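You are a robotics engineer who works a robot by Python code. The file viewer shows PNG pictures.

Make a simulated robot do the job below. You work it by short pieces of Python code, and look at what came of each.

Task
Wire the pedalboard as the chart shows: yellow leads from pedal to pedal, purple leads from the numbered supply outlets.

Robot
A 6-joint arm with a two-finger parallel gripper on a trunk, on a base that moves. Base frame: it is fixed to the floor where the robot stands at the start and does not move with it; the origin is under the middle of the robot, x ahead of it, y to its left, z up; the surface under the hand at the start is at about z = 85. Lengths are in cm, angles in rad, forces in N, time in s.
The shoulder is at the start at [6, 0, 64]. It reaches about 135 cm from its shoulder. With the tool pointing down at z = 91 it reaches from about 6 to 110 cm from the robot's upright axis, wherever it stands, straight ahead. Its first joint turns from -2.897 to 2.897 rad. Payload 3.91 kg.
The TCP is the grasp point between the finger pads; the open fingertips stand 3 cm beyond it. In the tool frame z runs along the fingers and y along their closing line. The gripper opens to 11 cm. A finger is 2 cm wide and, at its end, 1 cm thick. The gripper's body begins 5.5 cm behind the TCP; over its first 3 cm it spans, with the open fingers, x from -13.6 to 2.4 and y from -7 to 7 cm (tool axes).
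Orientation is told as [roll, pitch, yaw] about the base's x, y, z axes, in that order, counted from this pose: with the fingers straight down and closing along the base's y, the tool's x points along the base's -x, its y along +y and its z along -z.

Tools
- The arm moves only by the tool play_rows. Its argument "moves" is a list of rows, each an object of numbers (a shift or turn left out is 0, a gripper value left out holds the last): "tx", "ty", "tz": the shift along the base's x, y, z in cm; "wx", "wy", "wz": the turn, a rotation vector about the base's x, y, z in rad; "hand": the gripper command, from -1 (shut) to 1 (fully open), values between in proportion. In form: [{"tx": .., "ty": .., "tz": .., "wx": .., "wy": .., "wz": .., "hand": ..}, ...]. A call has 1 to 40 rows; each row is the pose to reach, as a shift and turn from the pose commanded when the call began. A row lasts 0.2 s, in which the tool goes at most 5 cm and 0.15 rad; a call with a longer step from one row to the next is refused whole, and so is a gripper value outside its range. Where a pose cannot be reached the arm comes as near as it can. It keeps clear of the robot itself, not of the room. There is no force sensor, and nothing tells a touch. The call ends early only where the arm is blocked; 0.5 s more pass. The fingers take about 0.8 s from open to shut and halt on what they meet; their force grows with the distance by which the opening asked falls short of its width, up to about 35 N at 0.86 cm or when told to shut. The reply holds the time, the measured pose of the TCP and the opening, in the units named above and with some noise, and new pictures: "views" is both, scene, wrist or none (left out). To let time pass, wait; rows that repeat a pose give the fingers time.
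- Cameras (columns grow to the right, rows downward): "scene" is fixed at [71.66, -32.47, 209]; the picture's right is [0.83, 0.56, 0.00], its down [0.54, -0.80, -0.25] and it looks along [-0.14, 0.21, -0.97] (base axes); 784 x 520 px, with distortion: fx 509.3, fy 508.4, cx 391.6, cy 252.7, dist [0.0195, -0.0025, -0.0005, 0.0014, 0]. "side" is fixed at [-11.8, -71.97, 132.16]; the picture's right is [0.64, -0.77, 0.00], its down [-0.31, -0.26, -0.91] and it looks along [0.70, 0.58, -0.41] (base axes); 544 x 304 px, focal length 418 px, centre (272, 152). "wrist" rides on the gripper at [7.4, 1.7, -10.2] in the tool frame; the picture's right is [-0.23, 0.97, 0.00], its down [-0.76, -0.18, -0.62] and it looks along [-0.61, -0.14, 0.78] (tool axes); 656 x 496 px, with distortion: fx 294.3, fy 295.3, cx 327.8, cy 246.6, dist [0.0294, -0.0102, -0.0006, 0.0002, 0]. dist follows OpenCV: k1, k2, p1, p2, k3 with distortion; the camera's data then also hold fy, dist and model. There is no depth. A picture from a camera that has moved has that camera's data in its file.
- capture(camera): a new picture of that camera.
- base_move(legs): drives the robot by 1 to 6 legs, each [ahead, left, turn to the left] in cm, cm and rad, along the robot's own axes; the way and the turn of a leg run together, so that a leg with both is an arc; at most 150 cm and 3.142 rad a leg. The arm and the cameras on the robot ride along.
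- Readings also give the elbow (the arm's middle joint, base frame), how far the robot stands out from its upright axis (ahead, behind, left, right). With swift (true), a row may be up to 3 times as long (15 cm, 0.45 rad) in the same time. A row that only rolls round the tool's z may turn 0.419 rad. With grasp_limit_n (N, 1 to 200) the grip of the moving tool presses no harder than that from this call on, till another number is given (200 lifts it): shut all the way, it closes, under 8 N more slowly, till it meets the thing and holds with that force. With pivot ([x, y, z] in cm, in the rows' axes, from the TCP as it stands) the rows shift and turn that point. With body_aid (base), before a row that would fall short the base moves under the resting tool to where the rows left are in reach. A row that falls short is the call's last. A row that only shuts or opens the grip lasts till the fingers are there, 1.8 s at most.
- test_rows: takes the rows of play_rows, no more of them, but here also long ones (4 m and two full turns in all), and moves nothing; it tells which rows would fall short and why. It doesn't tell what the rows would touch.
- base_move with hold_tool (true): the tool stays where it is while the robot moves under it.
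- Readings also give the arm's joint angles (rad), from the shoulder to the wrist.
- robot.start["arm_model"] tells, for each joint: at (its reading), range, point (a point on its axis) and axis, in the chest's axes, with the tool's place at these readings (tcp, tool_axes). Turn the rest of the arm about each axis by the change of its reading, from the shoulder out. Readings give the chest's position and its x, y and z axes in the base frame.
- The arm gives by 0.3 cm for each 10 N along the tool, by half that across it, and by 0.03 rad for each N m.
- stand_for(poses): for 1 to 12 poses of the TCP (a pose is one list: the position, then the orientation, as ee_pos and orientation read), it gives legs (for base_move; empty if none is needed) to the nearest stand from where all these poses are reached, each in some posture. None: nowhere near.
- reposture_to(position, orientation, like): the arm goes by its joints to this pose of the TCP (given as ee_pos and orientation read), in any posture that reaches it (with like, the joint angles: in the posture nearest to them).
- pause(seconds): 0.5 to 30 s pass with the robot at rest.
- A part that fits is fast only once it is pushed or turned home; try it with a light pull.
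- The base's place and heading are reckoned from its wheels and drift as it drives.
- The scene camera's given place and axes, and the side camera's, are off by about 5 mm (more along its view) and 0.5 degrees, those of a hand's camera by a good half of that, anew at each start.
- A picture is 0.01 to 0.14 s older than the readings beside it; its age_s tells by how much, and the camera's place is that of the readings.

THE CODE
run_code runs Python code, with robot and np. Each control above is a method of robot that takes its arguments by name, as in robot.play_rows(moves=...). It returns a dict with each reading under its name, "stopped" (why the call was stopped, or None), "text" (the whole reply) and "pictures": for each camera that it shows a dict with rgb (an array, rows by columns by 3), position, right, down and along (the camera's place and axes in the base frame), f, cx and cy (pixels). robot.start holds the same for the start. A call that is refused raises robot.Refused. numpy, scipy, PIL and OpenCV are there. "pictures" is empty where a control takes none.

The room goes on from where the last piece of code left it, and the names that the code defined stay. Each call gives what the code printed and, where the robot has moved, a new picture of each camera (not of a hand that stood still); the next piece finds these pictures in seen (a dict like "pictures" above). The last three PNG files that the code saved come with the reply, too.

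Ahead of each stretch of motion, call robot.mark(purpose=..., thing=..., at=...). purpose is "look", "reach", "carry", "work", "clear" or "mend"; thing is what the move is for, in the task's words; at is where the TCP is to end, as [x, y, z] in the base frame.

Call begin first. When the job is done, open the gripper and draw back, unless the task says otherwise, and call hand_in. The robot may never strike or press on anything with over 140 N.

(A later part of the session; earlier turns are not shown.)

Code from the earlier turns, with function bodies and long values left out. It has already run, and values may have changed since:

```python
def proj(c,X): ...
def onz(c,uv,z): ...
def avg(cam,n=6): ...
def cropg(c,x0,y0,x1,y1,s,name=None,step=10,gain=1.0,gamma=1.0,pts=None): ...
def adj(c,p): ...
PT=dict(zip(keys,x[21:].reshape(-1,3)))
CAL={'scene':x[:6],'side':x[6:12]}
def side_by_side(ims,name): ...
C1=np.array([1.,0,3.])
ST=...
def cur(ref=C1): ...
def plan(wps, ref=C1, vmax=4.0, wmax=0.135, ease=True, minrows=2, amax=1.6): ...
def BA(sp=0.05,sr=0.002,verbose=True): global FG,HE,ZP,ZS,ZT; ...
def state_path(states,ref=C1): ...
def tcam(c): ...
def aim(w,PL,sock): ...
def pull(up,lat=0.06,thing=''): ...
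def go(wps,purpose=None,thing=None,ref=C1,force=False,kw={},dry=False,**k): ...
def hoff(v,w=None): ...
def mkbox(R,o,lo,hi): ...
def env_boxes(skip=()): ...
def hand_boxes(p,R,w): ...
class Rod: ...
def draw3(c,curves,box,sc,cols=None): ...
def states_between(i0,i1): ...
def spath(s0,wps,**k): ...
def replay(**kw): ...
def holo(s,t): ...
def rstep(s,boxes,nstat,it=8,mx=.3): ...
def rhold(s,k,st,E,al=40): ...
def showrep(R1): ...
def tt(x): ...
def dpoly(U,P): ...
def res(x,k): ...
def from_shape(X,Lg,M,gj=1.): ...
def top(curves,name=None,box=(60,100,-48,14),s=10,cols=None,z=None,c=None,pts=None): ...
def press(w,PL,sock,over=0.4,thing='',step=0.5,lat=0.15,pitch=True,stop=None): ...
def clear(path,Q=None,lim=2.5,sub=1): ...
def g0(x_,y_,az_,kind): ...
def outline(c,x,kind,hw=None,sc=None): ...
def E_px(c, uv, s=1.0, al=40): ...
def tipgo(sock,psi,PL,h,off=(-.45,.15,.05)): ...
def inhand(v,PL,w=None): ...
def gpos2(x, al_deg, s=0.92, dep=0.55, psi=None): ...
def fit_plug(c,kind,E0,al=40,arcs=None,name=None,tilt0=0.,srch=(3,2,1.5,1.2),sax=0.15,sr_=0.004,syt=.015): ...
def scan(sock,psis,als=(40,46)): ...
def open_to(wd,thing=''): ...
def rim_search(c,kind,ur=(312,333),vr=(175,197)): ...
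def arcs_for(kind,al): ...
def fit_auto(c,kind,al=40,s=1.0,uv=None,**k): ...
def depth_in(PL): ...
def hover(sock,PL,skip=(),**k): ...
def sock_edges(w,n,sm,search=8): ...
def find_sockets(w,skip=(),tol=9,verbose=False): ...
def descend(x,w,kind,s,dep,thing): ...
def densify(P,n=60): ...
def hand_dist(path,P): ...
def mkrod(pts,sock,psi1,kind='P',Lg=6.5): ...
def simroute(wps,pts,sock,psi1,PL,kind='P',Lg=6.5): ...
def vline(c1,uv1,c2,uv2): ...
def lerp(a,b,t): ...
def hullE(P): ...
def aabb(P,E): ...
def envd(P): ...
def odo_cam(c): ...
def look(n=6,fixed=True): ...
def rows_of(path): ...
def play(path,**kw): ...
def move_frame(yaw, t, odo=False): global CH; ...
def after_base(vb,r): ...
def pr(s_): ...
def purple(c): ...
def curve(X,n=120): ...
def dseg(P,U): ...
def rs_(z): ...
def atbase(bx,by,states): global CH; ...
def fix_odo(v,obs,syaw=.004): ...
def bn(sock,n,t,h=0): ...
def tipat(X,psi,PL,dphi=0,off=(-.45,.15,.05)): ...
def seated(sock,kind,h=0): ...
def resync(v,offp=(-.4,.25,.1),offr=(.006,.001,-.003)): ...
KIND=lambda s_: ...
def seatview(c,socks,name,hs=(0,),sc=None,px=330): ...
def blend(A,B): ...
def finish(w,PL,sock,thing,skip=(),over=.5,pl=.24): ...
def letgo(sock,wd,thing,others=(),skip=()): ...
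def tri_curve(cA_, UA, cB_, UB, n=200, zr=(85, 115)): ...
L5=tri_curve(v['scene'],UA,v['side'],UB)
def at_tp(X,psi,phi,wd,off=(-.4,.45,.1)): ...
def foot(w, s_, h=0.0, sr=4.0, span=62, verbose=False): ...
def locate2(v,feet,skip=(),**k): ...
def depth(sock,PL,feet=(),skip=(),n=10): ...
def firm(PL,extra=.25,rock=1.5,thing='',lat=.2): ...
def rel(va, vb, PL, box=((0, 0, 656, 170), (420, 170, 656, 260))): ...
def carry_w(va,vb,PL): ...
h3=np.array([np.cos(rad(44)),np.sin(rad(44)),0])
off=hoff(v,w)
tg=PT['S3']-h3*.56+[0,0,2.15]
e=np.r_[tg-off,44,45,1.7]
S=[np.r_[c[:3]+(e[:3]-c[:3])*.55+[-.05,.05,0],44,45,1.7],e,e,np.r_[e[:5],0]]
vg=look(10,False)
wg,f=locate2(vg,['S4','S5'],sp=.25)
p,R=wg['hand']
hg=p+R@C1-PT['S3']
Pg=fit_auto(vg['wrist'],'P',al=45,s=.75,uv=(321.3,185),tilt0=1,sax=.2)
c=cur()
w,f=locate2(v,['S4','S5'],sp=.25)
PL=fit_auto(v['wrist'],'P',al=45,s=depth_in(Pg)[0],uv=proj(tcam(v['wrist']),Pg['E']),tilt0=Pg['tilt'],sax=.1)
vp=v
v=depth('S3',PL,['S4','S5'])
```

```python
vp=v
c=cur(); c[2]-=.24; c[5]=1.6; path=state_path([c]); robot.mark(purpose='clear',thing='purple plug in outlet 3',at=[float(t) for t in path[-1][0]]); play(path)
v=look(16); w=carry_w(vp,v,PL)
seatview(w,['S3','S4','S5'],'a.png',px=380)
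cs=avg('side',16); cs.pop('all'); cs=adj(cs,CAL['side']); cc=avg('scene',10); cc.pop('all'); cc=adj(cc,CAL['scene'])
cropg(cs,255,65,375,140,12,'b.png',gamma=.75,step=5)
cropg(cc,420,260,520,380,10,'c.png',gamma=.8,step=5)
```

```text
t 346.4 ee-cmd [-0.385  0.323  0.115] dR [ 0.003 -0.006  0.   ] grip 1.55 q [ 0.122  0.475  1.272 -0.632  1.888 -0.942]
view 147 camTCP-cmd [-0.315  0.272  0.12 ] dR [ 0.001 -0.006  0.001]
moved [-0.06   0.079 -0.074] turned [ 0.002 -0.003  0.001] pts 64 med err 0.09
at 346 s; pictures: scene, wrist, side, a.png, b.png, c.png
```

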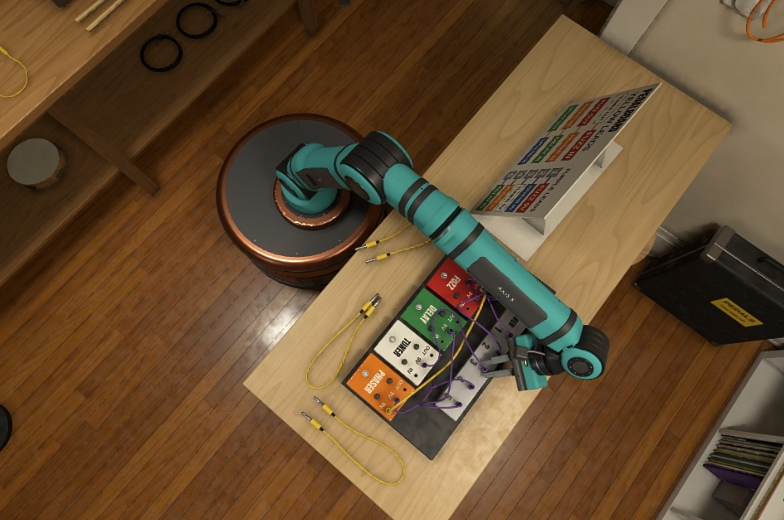

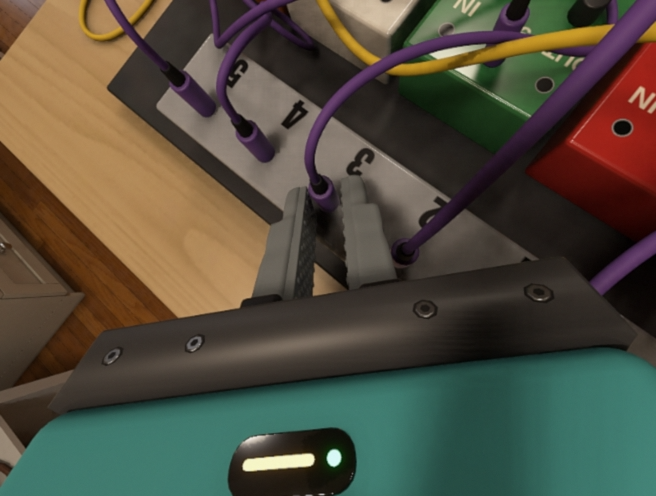

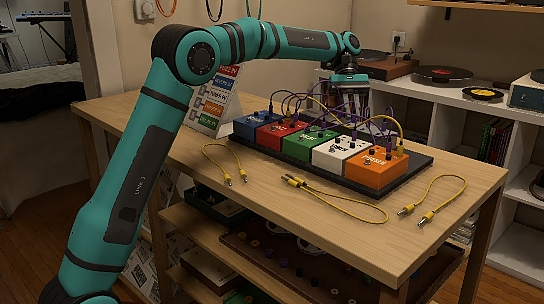

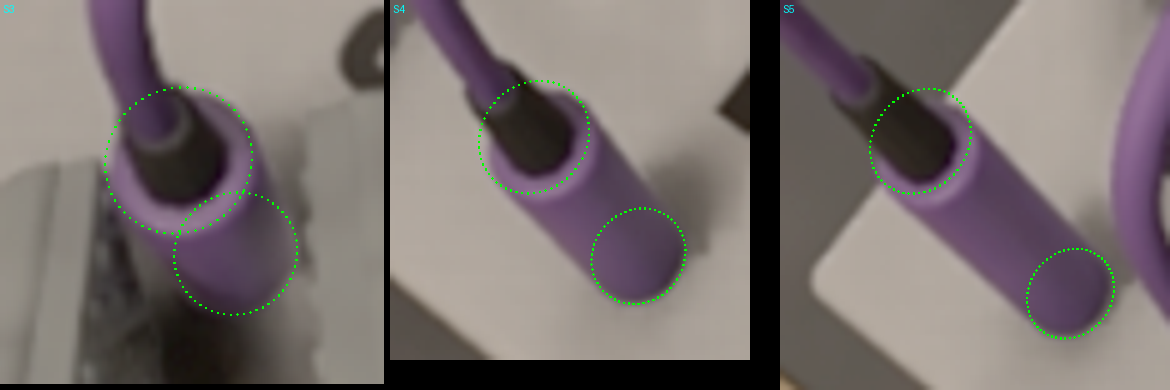

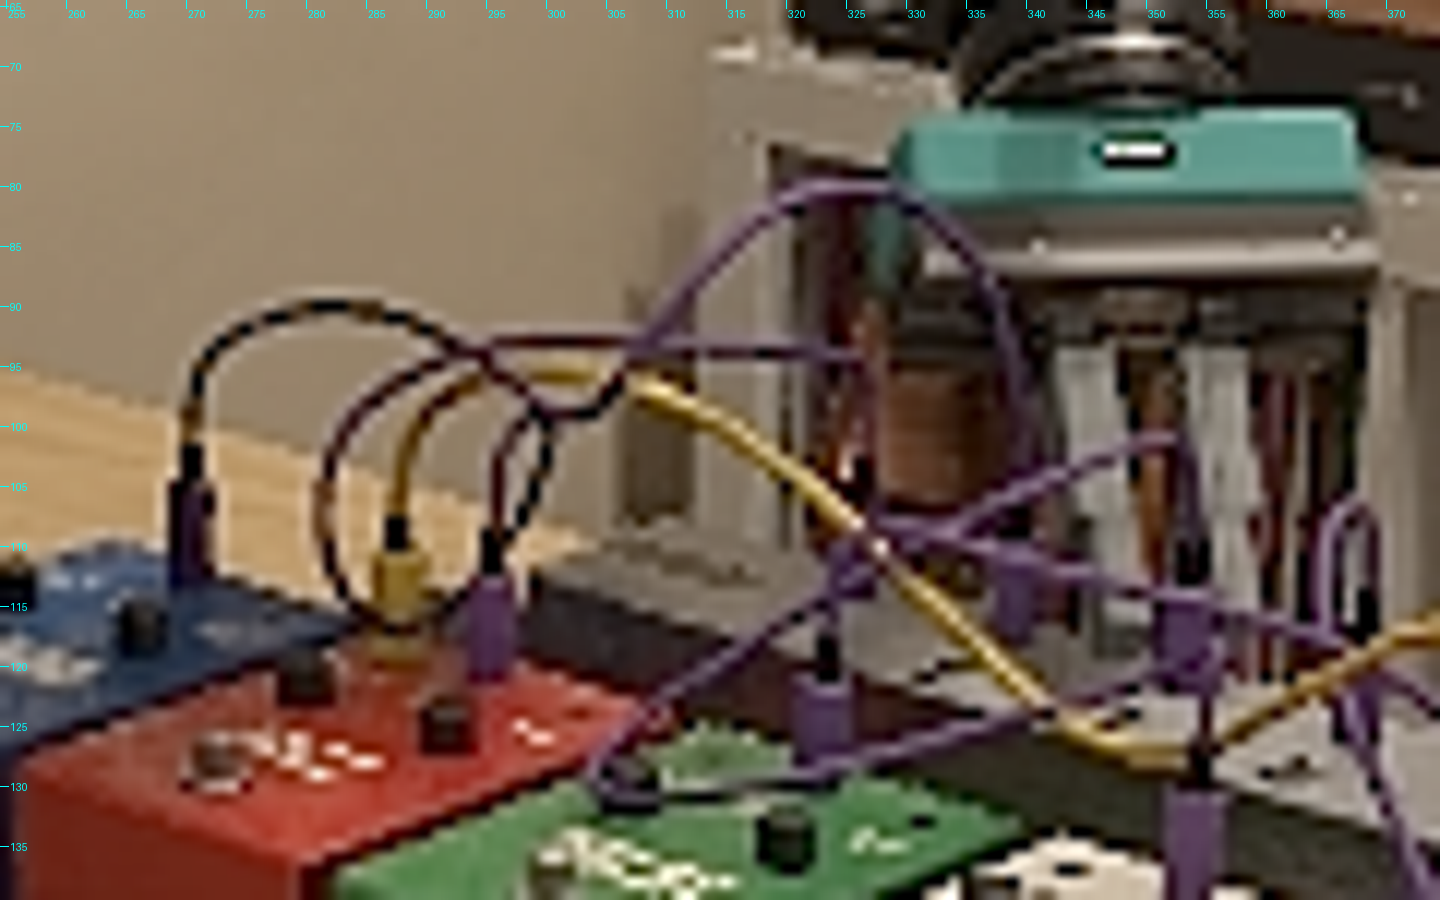

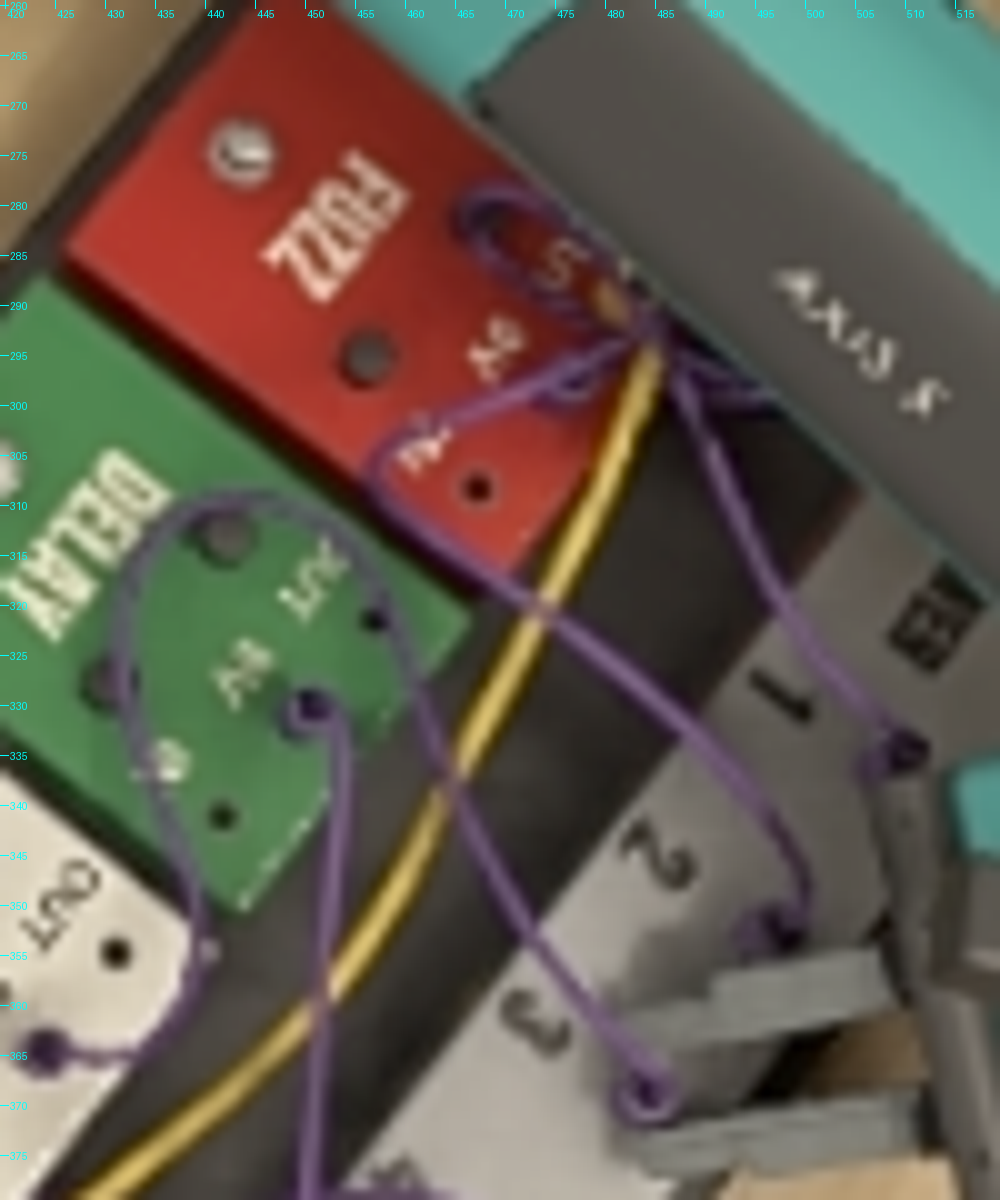

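```python
S_=lambda P:np.array(P,float)/10-.5+[420,260]; D_=lambda P:np.array(P,float)/12-.5+[255,65]
UA=np.r_[[[501.7,264.8],[504.5,263.5],[505.5,268],[503,276],[496,285],[488,291]],S_([(620,345),(540,378),(450,412),(395,440),(375,475),(395,515),(460,560),(540,610),(620,665),(700,730),(770,810),(805,875),(800,915),(783,928)])]
UB=D_([(192,440),(200,380),(240,330),(320,303),(400,320),(470,355),(520,395),(565,415),(605,400),(640,350),(690,285),(750,220),(810,188),(870,185),(930,215),(985,290),(1015,380),(1020,470)])
arch=tri_curve(cc,UA,cs,UB); print(np.linalg.norm(np.diff(arch,axis=0),axis=1).sum()); print(arch[::2].round(1))
UA=S_([(570,380),(650,385),(740,402),(775,398),(740,385),(650,355),(560,310),(490,255),(465,215),(495,190),(560,220),(630,300),(690,410),(740,520),(800,630),(860,705),(903,745)])
UB=D_([(490,535),(497,470),(520,420),(545,415),(545,470),(510,540),(460,600),(400,625),(345,600),(322,530),(330,450),(380,390),(450,352),(540,340),(700,350),(850,355),(870,385),(865,455)])
L4=tri_curve(cc,UA,cs,UB); print(np.linalg.norm(np.diff(L4,axis=0),axis=1).sum()); print(L4[::2].round(1))
cropg(cc,380,260,520,420,7,'a.png',gamma=.8,step=10)
cropg(cs,270,80,420,165,9,'b.png',gamma=.75,step=10)
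```

```text
38.55922753531988
[[ 78.1   3.4  95.7]
 [ 78.5   3.1  97.6]
 [ 79.1   1.7  98.7]
 [ 79.4  -0.2  99.2]
 [ 79.3  -2.2  99.1]
 [ 78.7  -4.1  99. ]
 [ 77.8  -5.8  98.9]
 [ 76.7  -7.5  99. ]
 [ 75.6  -9.1  99.2]
 [ 74.8 -10.7 100. ]
 [ 74.8 -12.  101.4]
 [ 75.6 -12.8 103. ]
 [ 77.3 -13.  103.9]
 [ 79.3 -12.9 104.1]
 [ 81.3 -12.9 103.9]
 [ 83.1 -13.  103.3]
 [ 84.8 -13.2 102.2]
 [ 86.1 -13.4 100.8]
 [ 87.1 -13.7  99. ]
 [ 87.6 -13.8  97.1]]
37.344960677497646
[[77.4 -6.4 95.5]
 [77.7 -6.6 97.4]
 [79.3 -5.8 97.6]
 [80.5 -5.  96.4]
 [81.  -4.3 94.7]
 [80.3 -3.9 93.3]
 [78.5 -4.4 93. ]
 [76.6 -4.6 93.1]
 [74.8 -4.7 93.7]
 [73.5 -4.5 95. ]
 [73.5 -4.3 96.9]
 [74.5 -4.3 98.5]
 [76.2 -4.7 99.2]
 [77.9 -5.5 99.6]
 [79.6 -6.4 99.5]
 [81.2 -7.4 99.2]
 [82.8 -8.3 98.9]
 [84.6 -9.1 98.6]
 [86.4 -9.6 98.2]
 [87.6 -9.5 96.8]]
at 346 s; pictures: a.png, b.png
```

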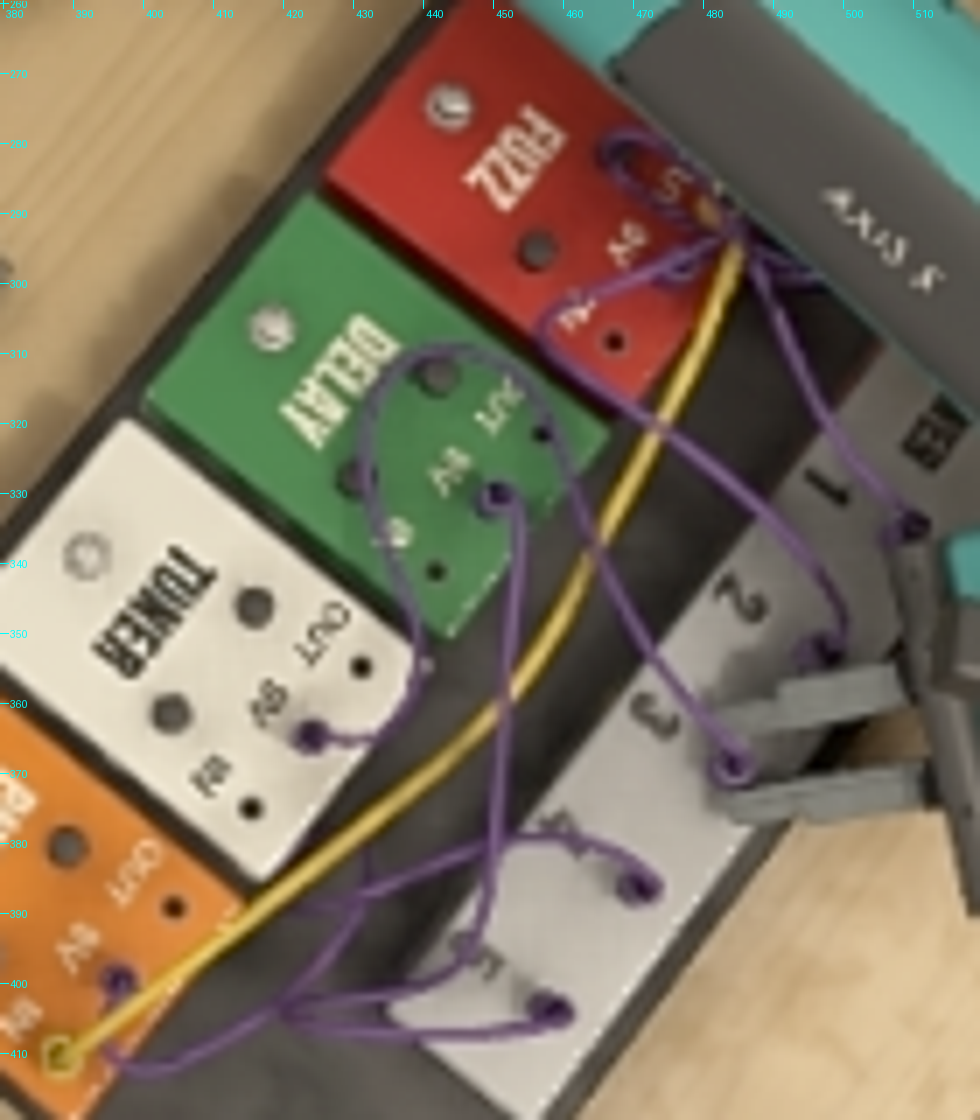

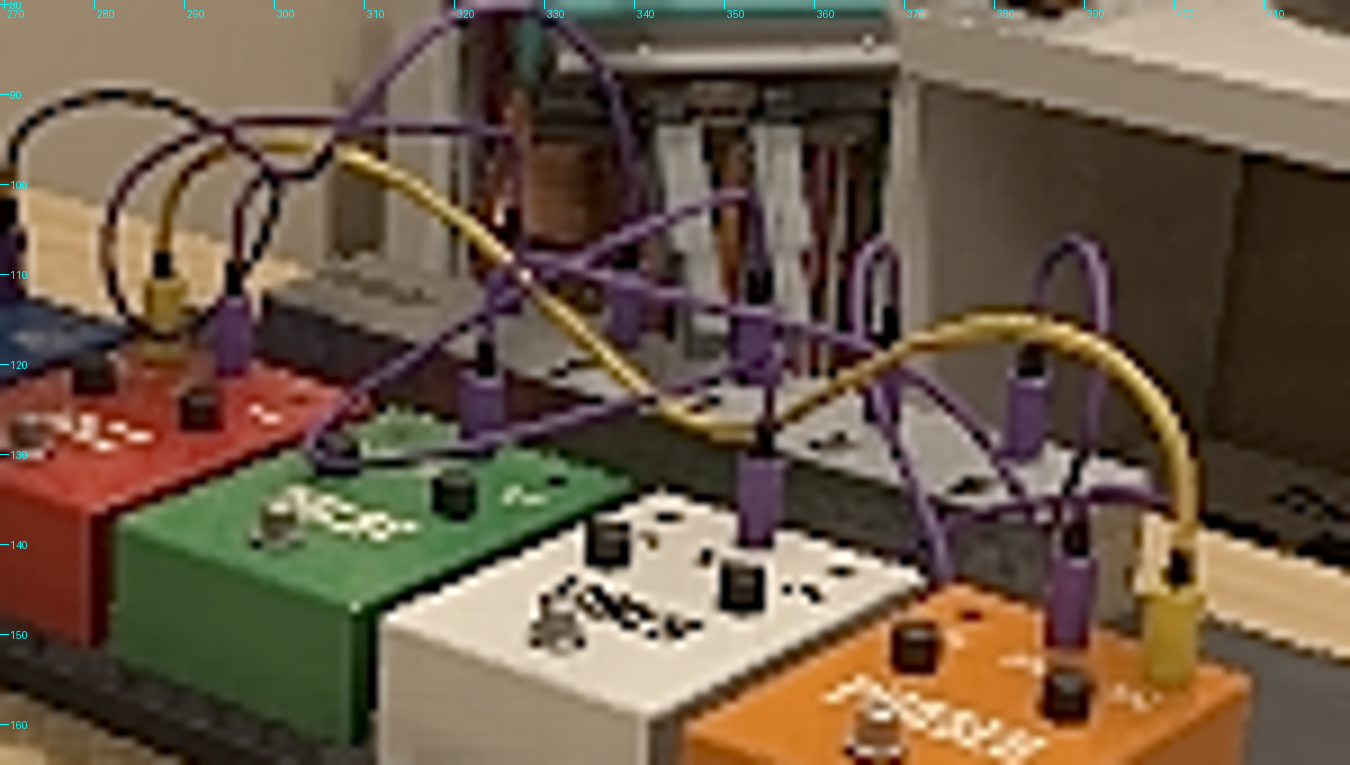

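```python
S_=lambda P:np.array(P,float)/7-.5+[380,260]; D_=lambda P:np.array(P,float)/9-.5+[270,80]
LB=tri_curve(cc,S_([(715,195),(735,215),(735,250),(700,330),(650,440),(590,570),(540,660),(480,730),(380,810),(250,910),(150,990),(70,1055),(58,1055)]),cs,D_([(162,255),(170,190),(210,155),(280,145),(350,155),(440,205),(520,270),(600,350),(670,410),(730,435),(790,415),(870,365),(950,330),(1030,320),(1100,340),(1160,400),(1185,480),(1180,550)]))
L2=tri_curve(cc,S_([(497,497),(515,500),(515,560),(508,680),(497,820),(485,910),(465,955),(400,990),(300,1010),(285,1020),(330,1030),(440,1038),(520,1025),(550,1012)]),cs,D_([(487,340),(492,290),(530,258),(600,272),(720,305),(830,335),(900,365),(980,440),(1040,510),(1075,490),(1095,420),(1102,300),(1075,238),(1045,265),(1033,340)]))
print(LB[::3].round(1)); print(L2[::3].round(1))
CAB={'P3':arch,'P4':L4,'B':LB,'P2':L2}
def cab_dist(path,cabs=None,off=np.array([-.4,.42,.15]),lim=3):
    out={}
    for k,P in (cabs or CAB).items():
        D=hand_dist([(p+off,R,s) for p,R,s in path],densify(P,100))
        for j,nm in enumerate(('body','copper','cam','fing')):
            if D[:,j].min()<lim: out[k+'-'+nm]=(round(float(D[:,j].min()),1),int(D[:,j].argmin()))
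    return out
X=L5[14]; TP=np.array([.25,0,2.45])
for psi in (95,103,110):
  for phi in (-25,-32,-38):
    s_=at_tp(X,psi,phi,1.7,off=(0,0,0)); pr(s_); print('   ',cab_dist(state_path([s_]),off=0))
```

```text
[[ 77.1  -3.8  95.6]
 [ 77.8  -5.   98.5]
 [ 78.7  -8.1  99.1]
 [ 79.2 -11.3  98.4]
 [ 79.8 -14.2  96.7]
 [ 80.3 -16.8  94.7]
 [ 80.6 -19.7  93. ]
 [ 80.  -22.9  93.3]
 [ 79.1 -25.5  95.2]
 [ 78.2 -28.   97.3]
 [ 77.1 -30.8  98.9]
 [ 76.1 -33.8  99.8]
 [ 75.4 -36.8  98.7]
 [ 74.7 -38.   95.7]]
[[ 76.6 -16.   95.6]
 [ 77.5 -17.1  97.7]
 [ 79.  -19.4  97.2]
 [ 80.4 -21.8  96.6]
 [ 81.8 -24.2  95.9]
 [ 83.  -26.5  94.8]
 [ 83.5 -28.6  93. ]
 [ 82.2 -30.8  92.2]
 [ 80.4 -32.5  93.6]
 [ 80.2 -33.1  96.1]
 [ 81.7 -32.3  98.3]
 [ 83.9 -30.8  99.2]
 [ 85.7 -29.   98.4]
 [ 86.4 -28.4  95.8]]
[ 72.  -16.5  92.3  95.  -25.    1.7] q [ 0.46  0.12  1.69  0.37  1.58 -2.17] marg 0.43 err 0.0 {'finger-pedals': 0.7, 'finger-knobs': 0.2, 'finger-plugs': 1.5}
    {'P3-body': (1.8, 0), 'P3-copper': (0.5, 0), 'P2-body': (2.4, 0), 'P2-fing': (2.3, 0)}
[ 71.9 -16.4  92.2  95.  -32.    1.7] q [ 0.49  0.15  1.68  0.46  1.64 -2.2 ] marg 0.37 err 0.0 {'finger-pedals': 0.6, 'finger-knobs': 0.1, 'finger-plugs': 1.5}
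    {'P3-body': (2.8, 0), 'P3-copper': (1.1, 0), 'P2-body': (2.0, 0), 'P2-fing': (2.3, 0)}
[ 71.9 -16.3  92.2  95.  -38.    1.7] q [ 0.51  0.17  1.67  0.53  1.7  -2.22] marg 0.31 err 0.0 {'finger-pedals': 0.6, 'finger-knobs': 0.2, 'finger-plugs': 1.5}
    {'P3-copper': (1.8, 0), 'B-cam': (2.7, 0), 'P2-body': (1.5, 0), 'P2-fing': (2.3, 0)}
[ 72.  -16.5  92.3 103.  -25.    1.7] q [ 0.45  0.14  1.66  0.34  1.62 -2.28] marg 0.39 err 0.0 {'finger-pedals': 0.7, 'finger-knobs': 0.2, 'finger-plugs': 1.4}
    {'P3-body': (0.9, 0), 'P3-copper': (0.7, 0), 'B-cam': (2.7, 0), 'P2-body': (2.2, 0), 'P2-fing': (2.2, 0)}
[ 72.  -16.4  92.2 103.  -32.    1.7] q [ 0.48  0.17  1.65  0.42  1.7  -2.31] marg 0.31 err 0.0 {'finger-pedals': 0.6, 'finger-knobs': 0.3, 'finger-plugs': 1.4}
    {'P3-body': (2.0, 0), 'P3-copper': (1.2, 0), 'B-cam': (1.6, 0), 'P2-body': (1.7, 0), 'P2-fing': (2.2, 0)}
[ 72.  -16.3  92.2 103.  -38.    1.7] q [ 0.5   0.19  1.64  0.49  1.76 -2.32] marg 0.25 err 0.0 {'cam-plugs': 3.6, 'finger-pedals': 0.6, 'finger-knobs': 0.2, 'finger-plugs': 1.4}
    {'P3-body': (2.9, 0), 'P3-copper': (1.7, 0), 'B-cam': (0.5, 0), 'P2-body': (1.2, 0), 'P2-fing': (2.2, 0)}
[ 72.1 -16.4  92.3 110.  -25.    1.7] q [ 0.44  0.15  1.65  0.3   1.66 -2.38] marg 0.35 err 0.0 {'finger-pedals': 0.7, 'finger-knobs': 0.1, 'finger-plugs': 1.3}
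    {'P3-body': (0.2, 0), 'P3-copper': (0.9, 0), 'B-cam': (1.6, 0), 'P2-body': (2.1, 0), 'P2-fing': (2.1, 0)}
[ 72.  -16.3  92.2 110.  -32.    1.7] q [ 0.46  0.19  1.63  0.38  1.74 -2.4 ] marg 0.26 err 0.0 {'finger-pedals': 0.6, 'finger-knobs': 0.2, 'finger-plugs': 1.3}
    {'P3-body': (1.3, 0), 'P3-copper': (1.2, 0), 'B-cam': (0.3, 0), 'P2-body': (1.6, 0), 'P2-fing': (2.1, 0)}
[ 72.  -16.3  92.2 110.  -38.    1.7] q [ 0.48  0.21  1.62  0.44  1.81 -2.41] marg 0.19 err 0.0 {'cam-plugs': 3.8, 'finger-pedals': 0.6, 'finger-knobs': 0.3, 'finger-plugs': 1.3}
    {'P3-body': (2.2, 0), 'P3-copper': (1.6, 0), 'B-cam': (-0.6, 0), 'P2-body': (1.0, 0), 'P2-fing': (2.1, 0)}
at 346 s; pictures: none, as the robot has not moved
```

```python
offs=np.array([-.42,.42,.18]); c=cur(); tz=ST['R'][:,2]
Gc=np.array([71.92,-16.15,92.35])
wps=[np.r_[c[:3]-tz*2.4+[.1,-.1,.4],44,44,1.6],np.r_[c[:3]-tz*4+[.5,-1.6,4.5],50,30,1.6],np.r_[84,-21,106,70,2,1.6],np.r_[74,-20,104,92,-24,1.6],np.r_[Gc-offs+[0,-.6,6],97,-33,1.6],np.r_[Gc-offs+[0,0,2.6],97,-34,1.6]]
path=go(wps,dry=True); print(cab_dist(path)); print(cab_dist(path[2:],{'P5':L5}))
go(wps,'reach','slack of the purple lead, which covers DELAY OUT and DELAY IN')
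v=look(12); w,f=locate2(v,['DEL_9V'],sp=.25); print('off',hoff(v,w))
im=draw3(w,[L5],(150,40,500,300),4); im.save('a.png')
```

```text
rows 16 ikerr 0.00 margin [2.362 1.552 0.945 2.236 0.086 0.792] qend [ 0.495  0.161  1.621  0.477  1.717 -2.21 ]
{'finger-supply': (1.3, 0), 'finger-plugs': (-0.0, 0), 'finger-knobs': (1.7, 15)}
{'P3-body': (2.5, 15), 'P3-fing': (0.9, 0), 'P4-body': (2.3, 0), 'P2-fing': (2.4, 15)}
{'P5-fing': (1.7, 13)}
rows 16 ikerr 0.00 margin [2.362 1.552 0.945 2.236 0.086 0.792] qend [ 0.495  0.161  1.621  0.477  1.717 -2.21 ]
{'finger-supply': (1.3, 0), 'finger-plugs': (-0.0, 0), 'finger-knobs': (1.7, 15)}
t 350.2 ee-cmd [-0.335  0.327  0.084] dR [0.004 0.006 0.005] grip 1.55 q [ 0.496  0.145  1.634  0.476  1.723 -2.21 ]
view 148 camTCP-cmd [-0.462  0.24   0.245] dR [0.006 0.003 0.001]
DEL_9V offset [ 1.45 -3.13] n 29 inl 20
dh [ 0.075  0.049  0.065  0.001 -0.    -0.001] {'DEL_IN': [0.1, -0.0], 'DEL_9V': [-1.3, 3.1]}
off [-0.395  0.309  0.316]
at 350 s; pictures: scene, wrist, side, a.png
```

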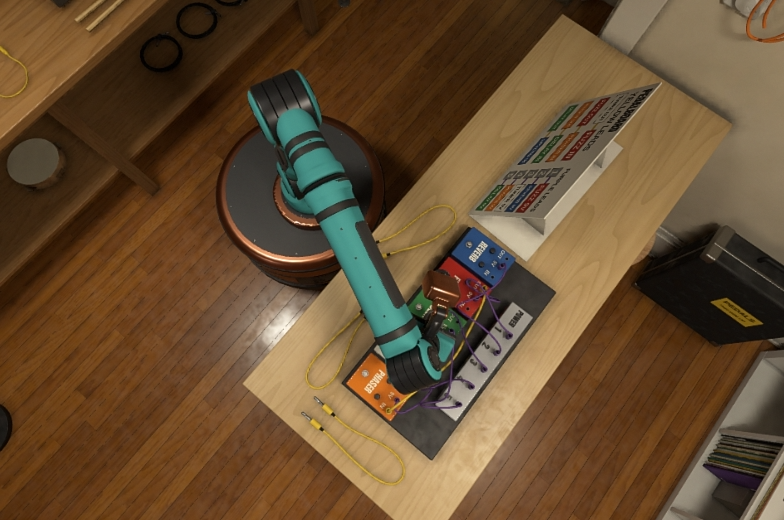

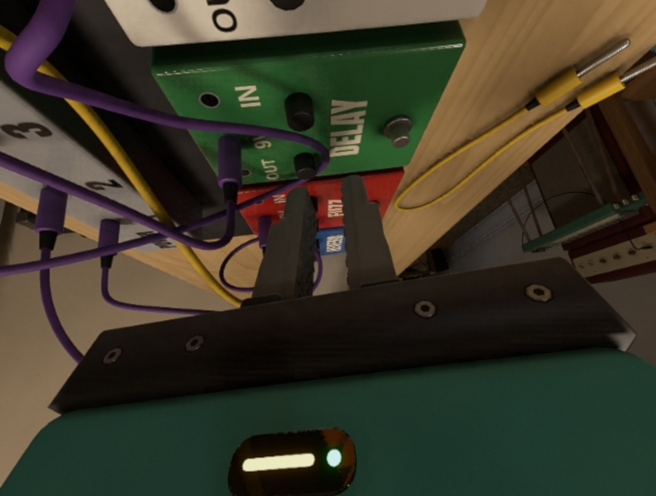

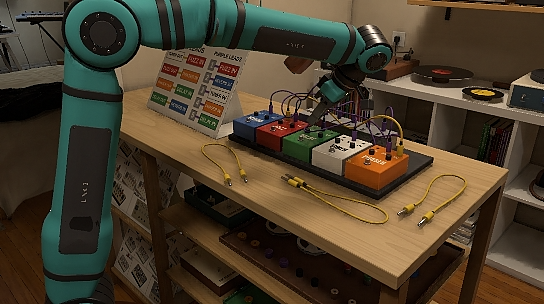

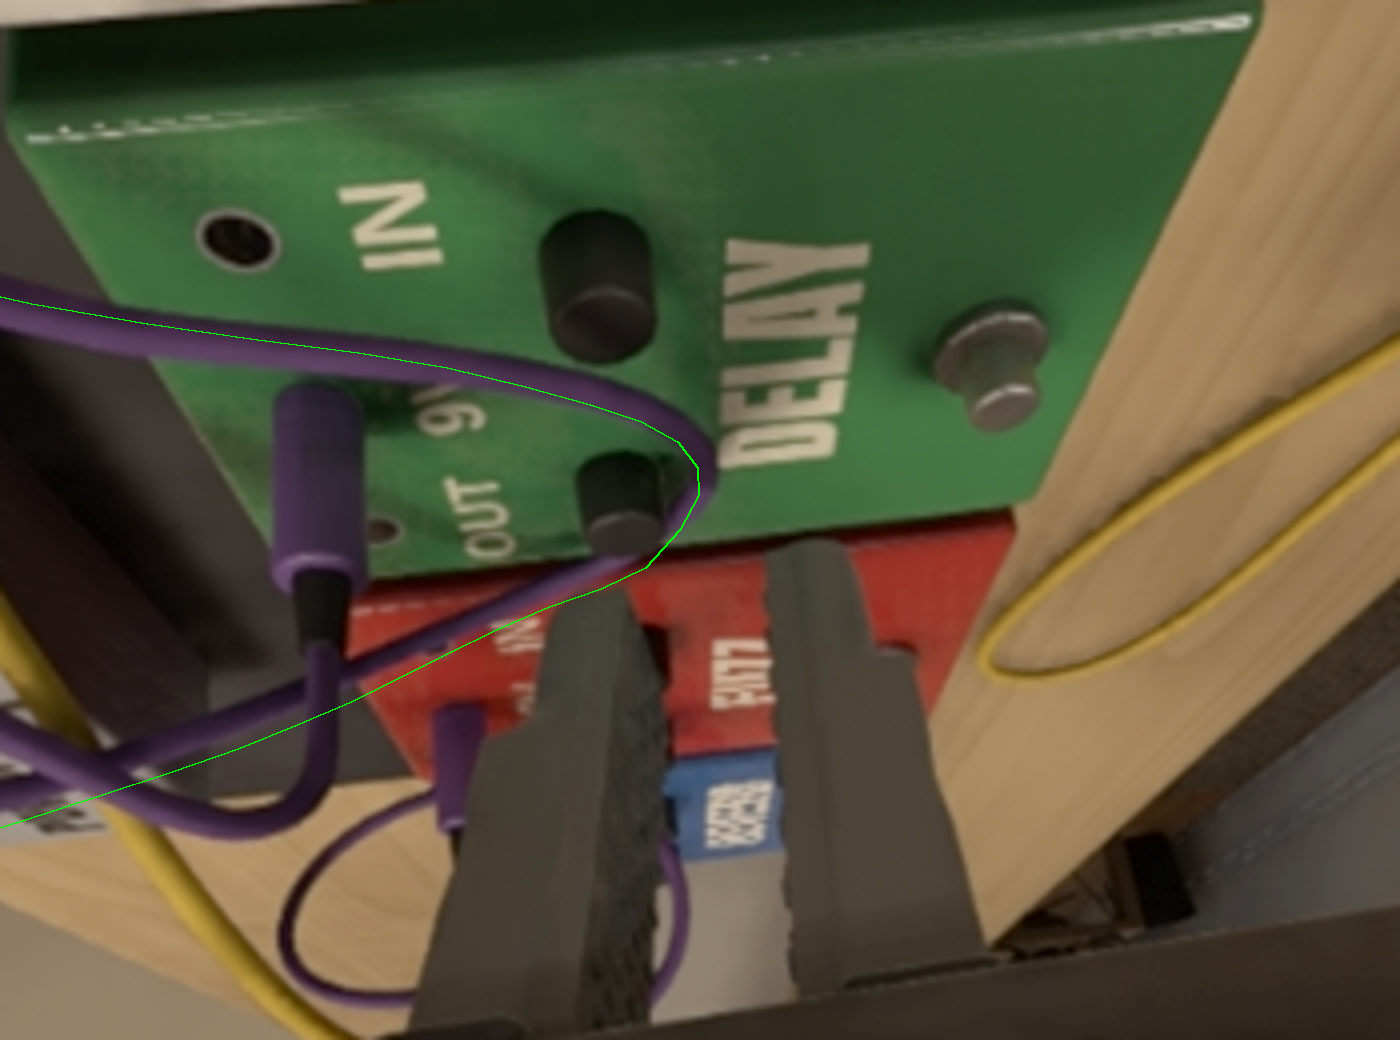

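```python
U=lambda a,b: np.array([a,b])/4-.5+[150,40]
for base_edge,top in ((U(595,210),U(604,326)),(U(620,452),U(624,533))):
    E_=onz(w,base_edge,ZP); d_=(E_-w['position'])[:2]; d_/=np.linalg.norm(d_); cen=E_[:2]+d_*.62
    zs=np.arange(92,94.5,.02); T_=np.array([onz(w,top,z_) for z_ in zs]); j=np.argmin(np.linalg.norm(T_[:,:2]-cen,axis=1)); print('knob',cen,'top',T_[j])
print('DEL_IN etc',PT['DEL_IN'],PT['DEL_OUT'])
off=hoff(v,w); Gc=np.array([71.85,-16.1,92.35])
e=np.r_[Gc-off,97,-34,1.55]; path=go([e],dry=True,vmax=1.5); print(cab_dist(path))
```

```text
knob [ 72.486 -17.745] top [ 72.555 -17.758  92.68 ]
knob [ 72.846 -13.338] top [ 72.941 -13.35   92.62 ]
DEL_IN etc [ 76.383 -18.691  91.639] [ 76.832 -12.927  91.639]
rows 4 ikerr 0.01 margin [2.368 1.627 0.9   2.386 0.298 0.77 ] qend [ 0.494  0.165  1.666  0.474  1.673 -2.232]
{'finger-knobs': (0.1, 3), 'finger-plugs': (1.3, 2), 'finger-pedals': (0.4, 3)}
{'P3-body': (2.2, 1), 'P3-copper': (1.2, 3), 'B-cam': (2.9, 3), 'P2-body': (1.6, 3), 'P2-fing': (2.4, 0)}
at 350 s; pictures: none, as the robot has not moved
```

```python
Gc=np.array([71.85,-16.05,92.5]); e=np.r_[Gc-off,97,-34,1.55]
path=plan([e],vmax=1.5); path+=state_path([np.r_[e[:5],.8],np.r_[e[:5],.12]])
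robot.mark(purpose='reach',thing='slack of the purple lead, which covers DELAY OUT and DELAY IN',at=[float(a) for a in path[-1][0]]); play(path)
v=look(8)
cropg(v['wrist'],200,90,440,290,5,'a.png',gamma=.65,step=20)
```

```text
t 352.2 ee-cmd [-0.439  0.206 -0.06 ] dR [-0.002  0.006  0.003] grip 0.24 q [ 0.492  0.147  1.681  0.471  1.676 -2.231]
view 149 camTCP-cmd [-0.518  0.329  0.179] dR [-0.001  0.002 -0.001]
at 352 s; pictures: scene, wrist, side, a.png
```

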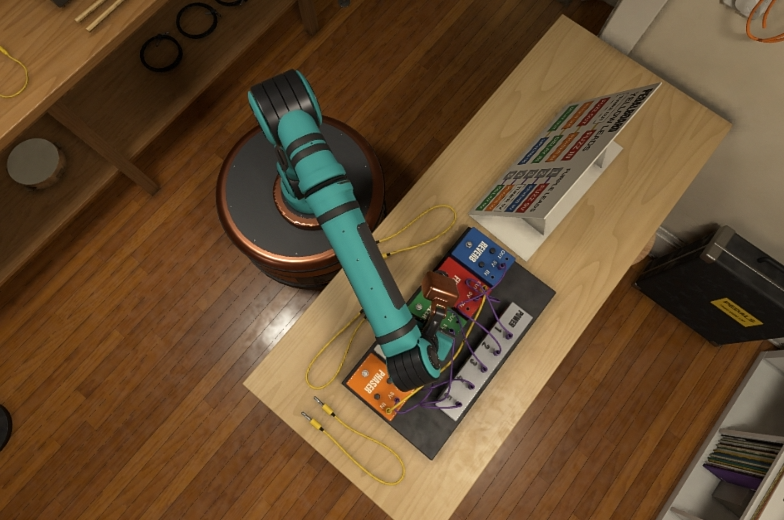

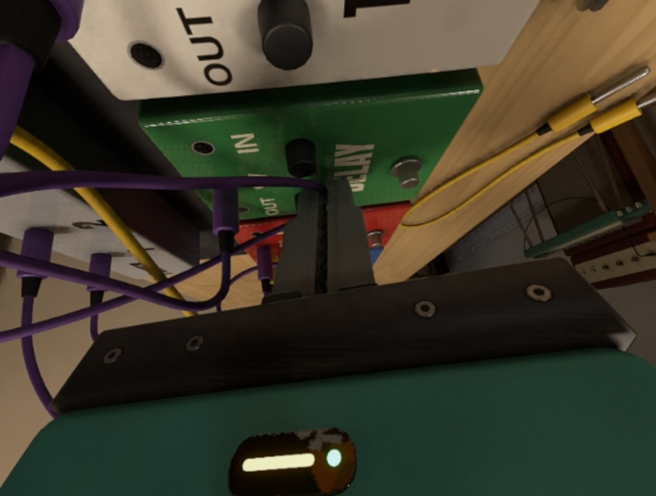

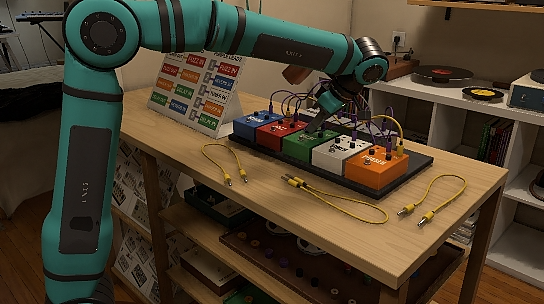

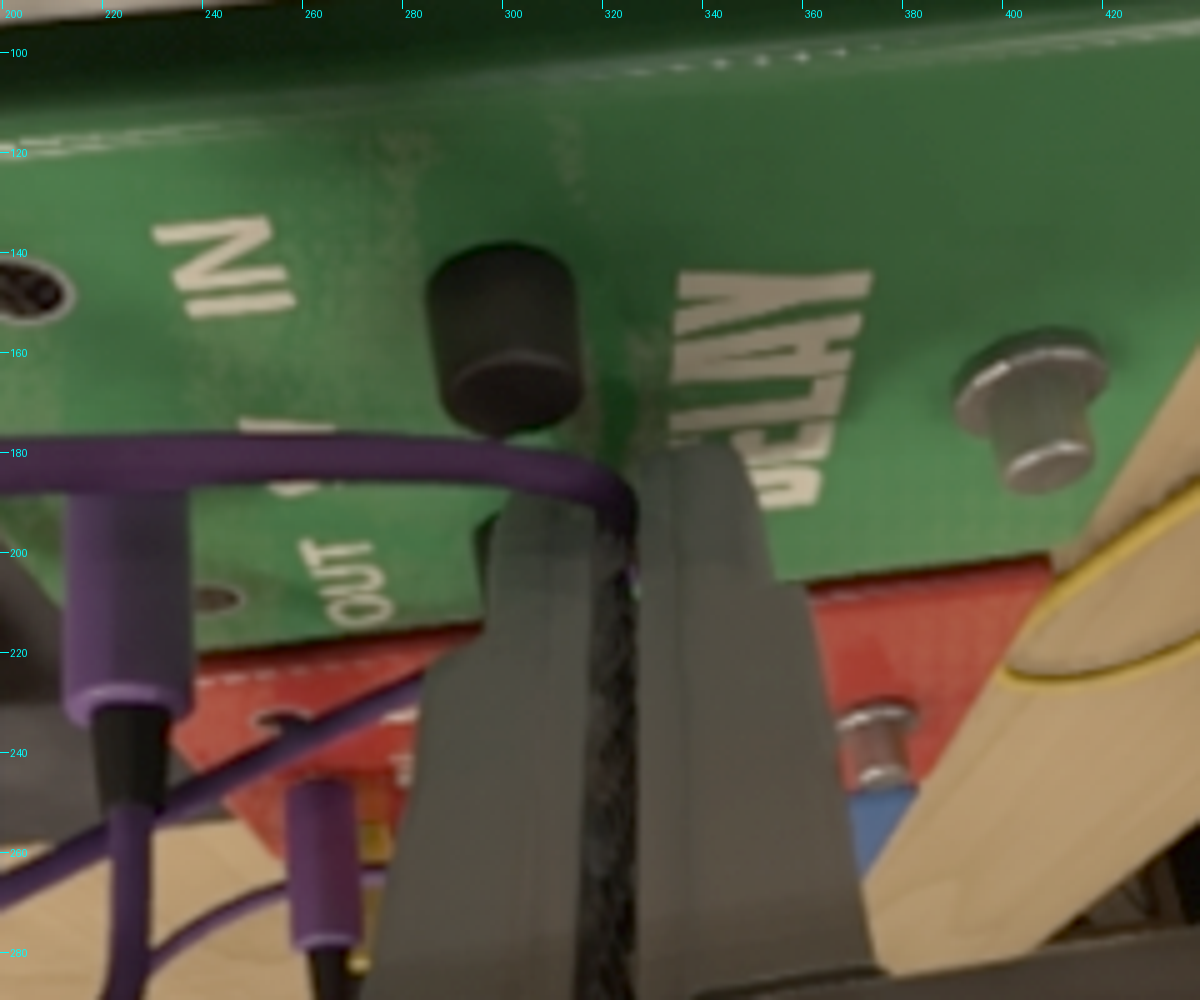

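```python
wps=[np.r_[72.2,-17.3,96,96,-34,.12],np.r_[73,-19.5,101,88,-30,.12],np.r_[76,-23,104,62,-22,.12]]
path=go(wps,dry=True,vmax=2.5); print(cab_dist(path))
go(wps,'carry','slack of the purple lead, to behind the sockets',vmax=2.5)
v=look(8)
side_by_side([cropg(v['side'],280,60,410,155,7,gamma=.75,step=10),cropg(v['scene'],390,280,510,420,5,gamma=.8,step=20)],'a.png')
```

```text
rows 9 ikerr 0.00 margin [2.333 1.608 0.917 2.382 0.26  0.779] qend [ 0.521  0.143  1.436  0.384  1.578 -1.61 ]
{'finger-pedals': (1.5, 0), 'finger-knobs': (0.4, 0), 'finger-plugs': (1.7, 0)}
{'P3-body': (2.3, 0), 'P3-copper': (2.0, 0), 'P2-body': (2.7, 0), 'P2-fing': (2.7, 0)}
rows 9 ikerr 0.00 margin [2.333 1.608 0.917 2.382 0.26  0.779] qend [ 0.521  0.143  1.436  0.384  1.578 -1.61 ]
{'finger-pedals': (1.5, 0), 'finger-knobs': (0.4, 0), 'finger-plugs': (1.7, 0)}
t 354.5 ee-cmd [-0.306  0.354  0.084] dR [ 0.001  0.002 -0.   ] grip 0.24 q [ 0.52   0.127  1.449  0.384  1.581 -1.607]
view 150 camTCP-cmd [-0.31   0.406  0.223] dR [0.001 0.    0.001]
at 355 s; pictures: scene, wrist, side, a.png
```

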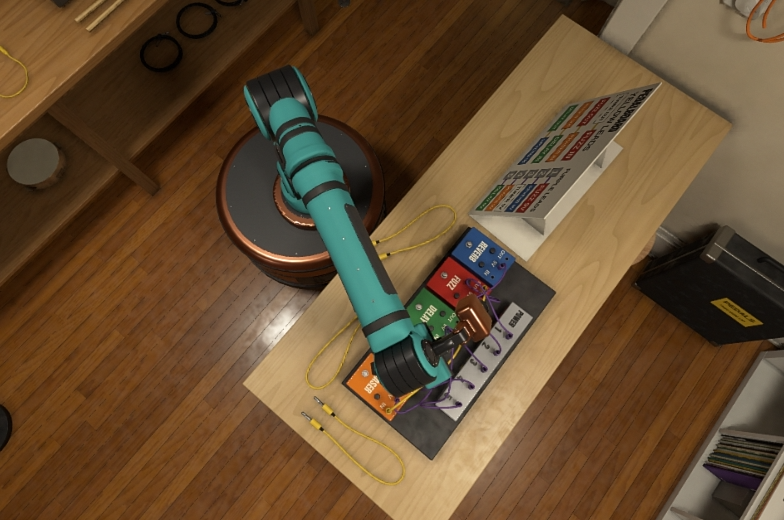

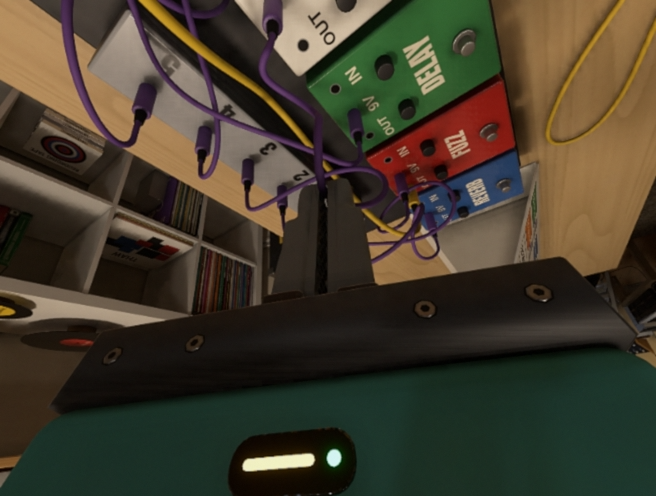

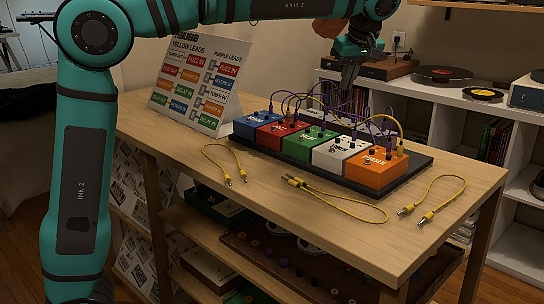

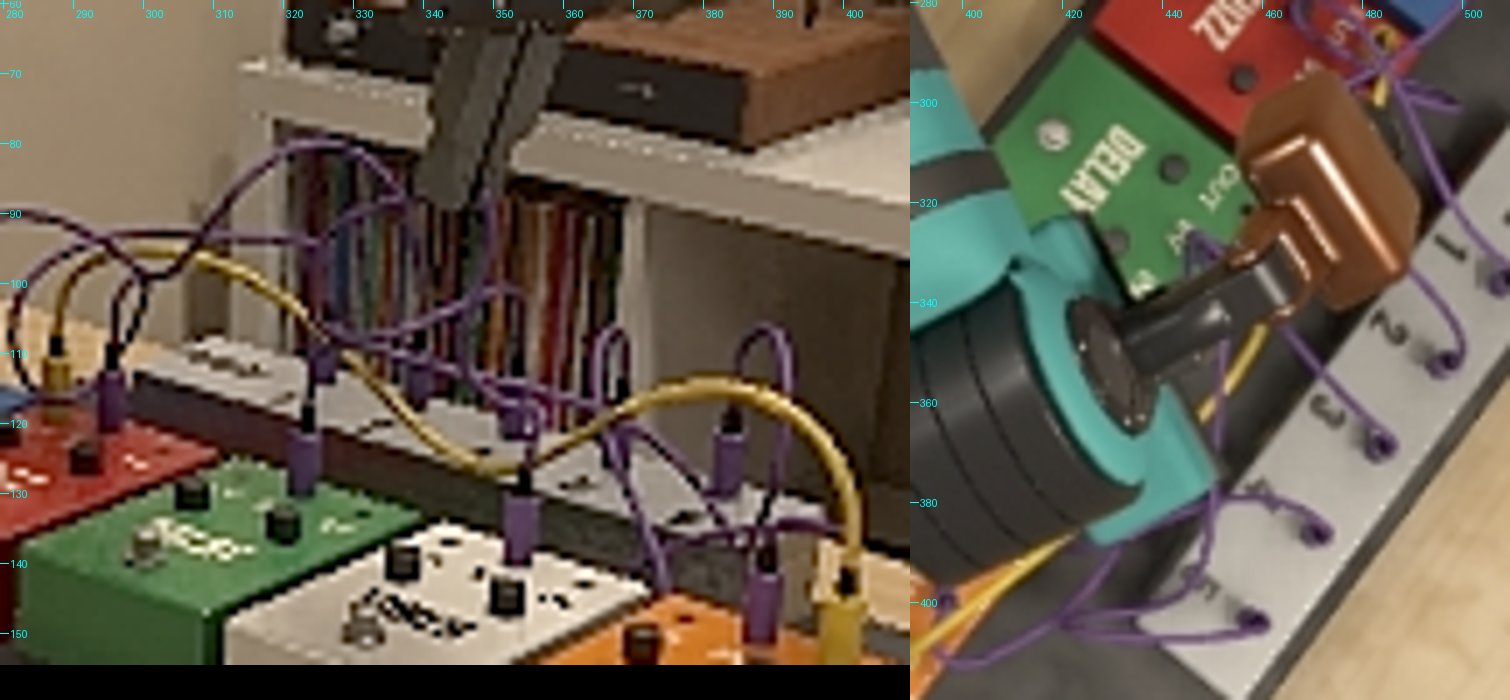

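```python
wps=[np.r_[80,-27,103.8,15,-14,.12],np.r_[84,-30.5,101.3,-40,-6,.12]]
path=go(wps,dry=True,vmax=2.5); print(cab_dist(path))
go(wps,'carry','slack of the purple lead, to behind the sockets',vmax=2.5)
v=look(8)
side_by_side([cropg(v['side'],290,60,420,155,7,gamma=.75,step=10),cropg(v['scene'],390,290,510,430,5,gamma=.8,step=20)],'a.png')
```

```text
rows 15 ikerr 0.01 margin [2.343 1.608 1.13  2.488 0.449 1.443] qend [ 0.447  0.306  1.246 -0.025  1.488  0.245]
{}
{'P2-fing': (2.3, 14)}
rows 15 ikerr 0.01 margin [2.343 1.608 1.13  2.488 0.449 1.443] qend [ 0.447  0.306  1.246 -0.025  1.488  0.245]
{}
t 358.1 ee-cmd [-0.279  0.278  0.062] dR [-0.    -0.     0.001] grip 0.25 q [ 0.447  0.288  1.262 -0.024  1.485  0.246]
view 151 camTCP-cmd [-0.478  0.239  0.222] dR [-0.003  0.     0.   ]
at 358 s; pictures: scene, wrist, side, a.png
```

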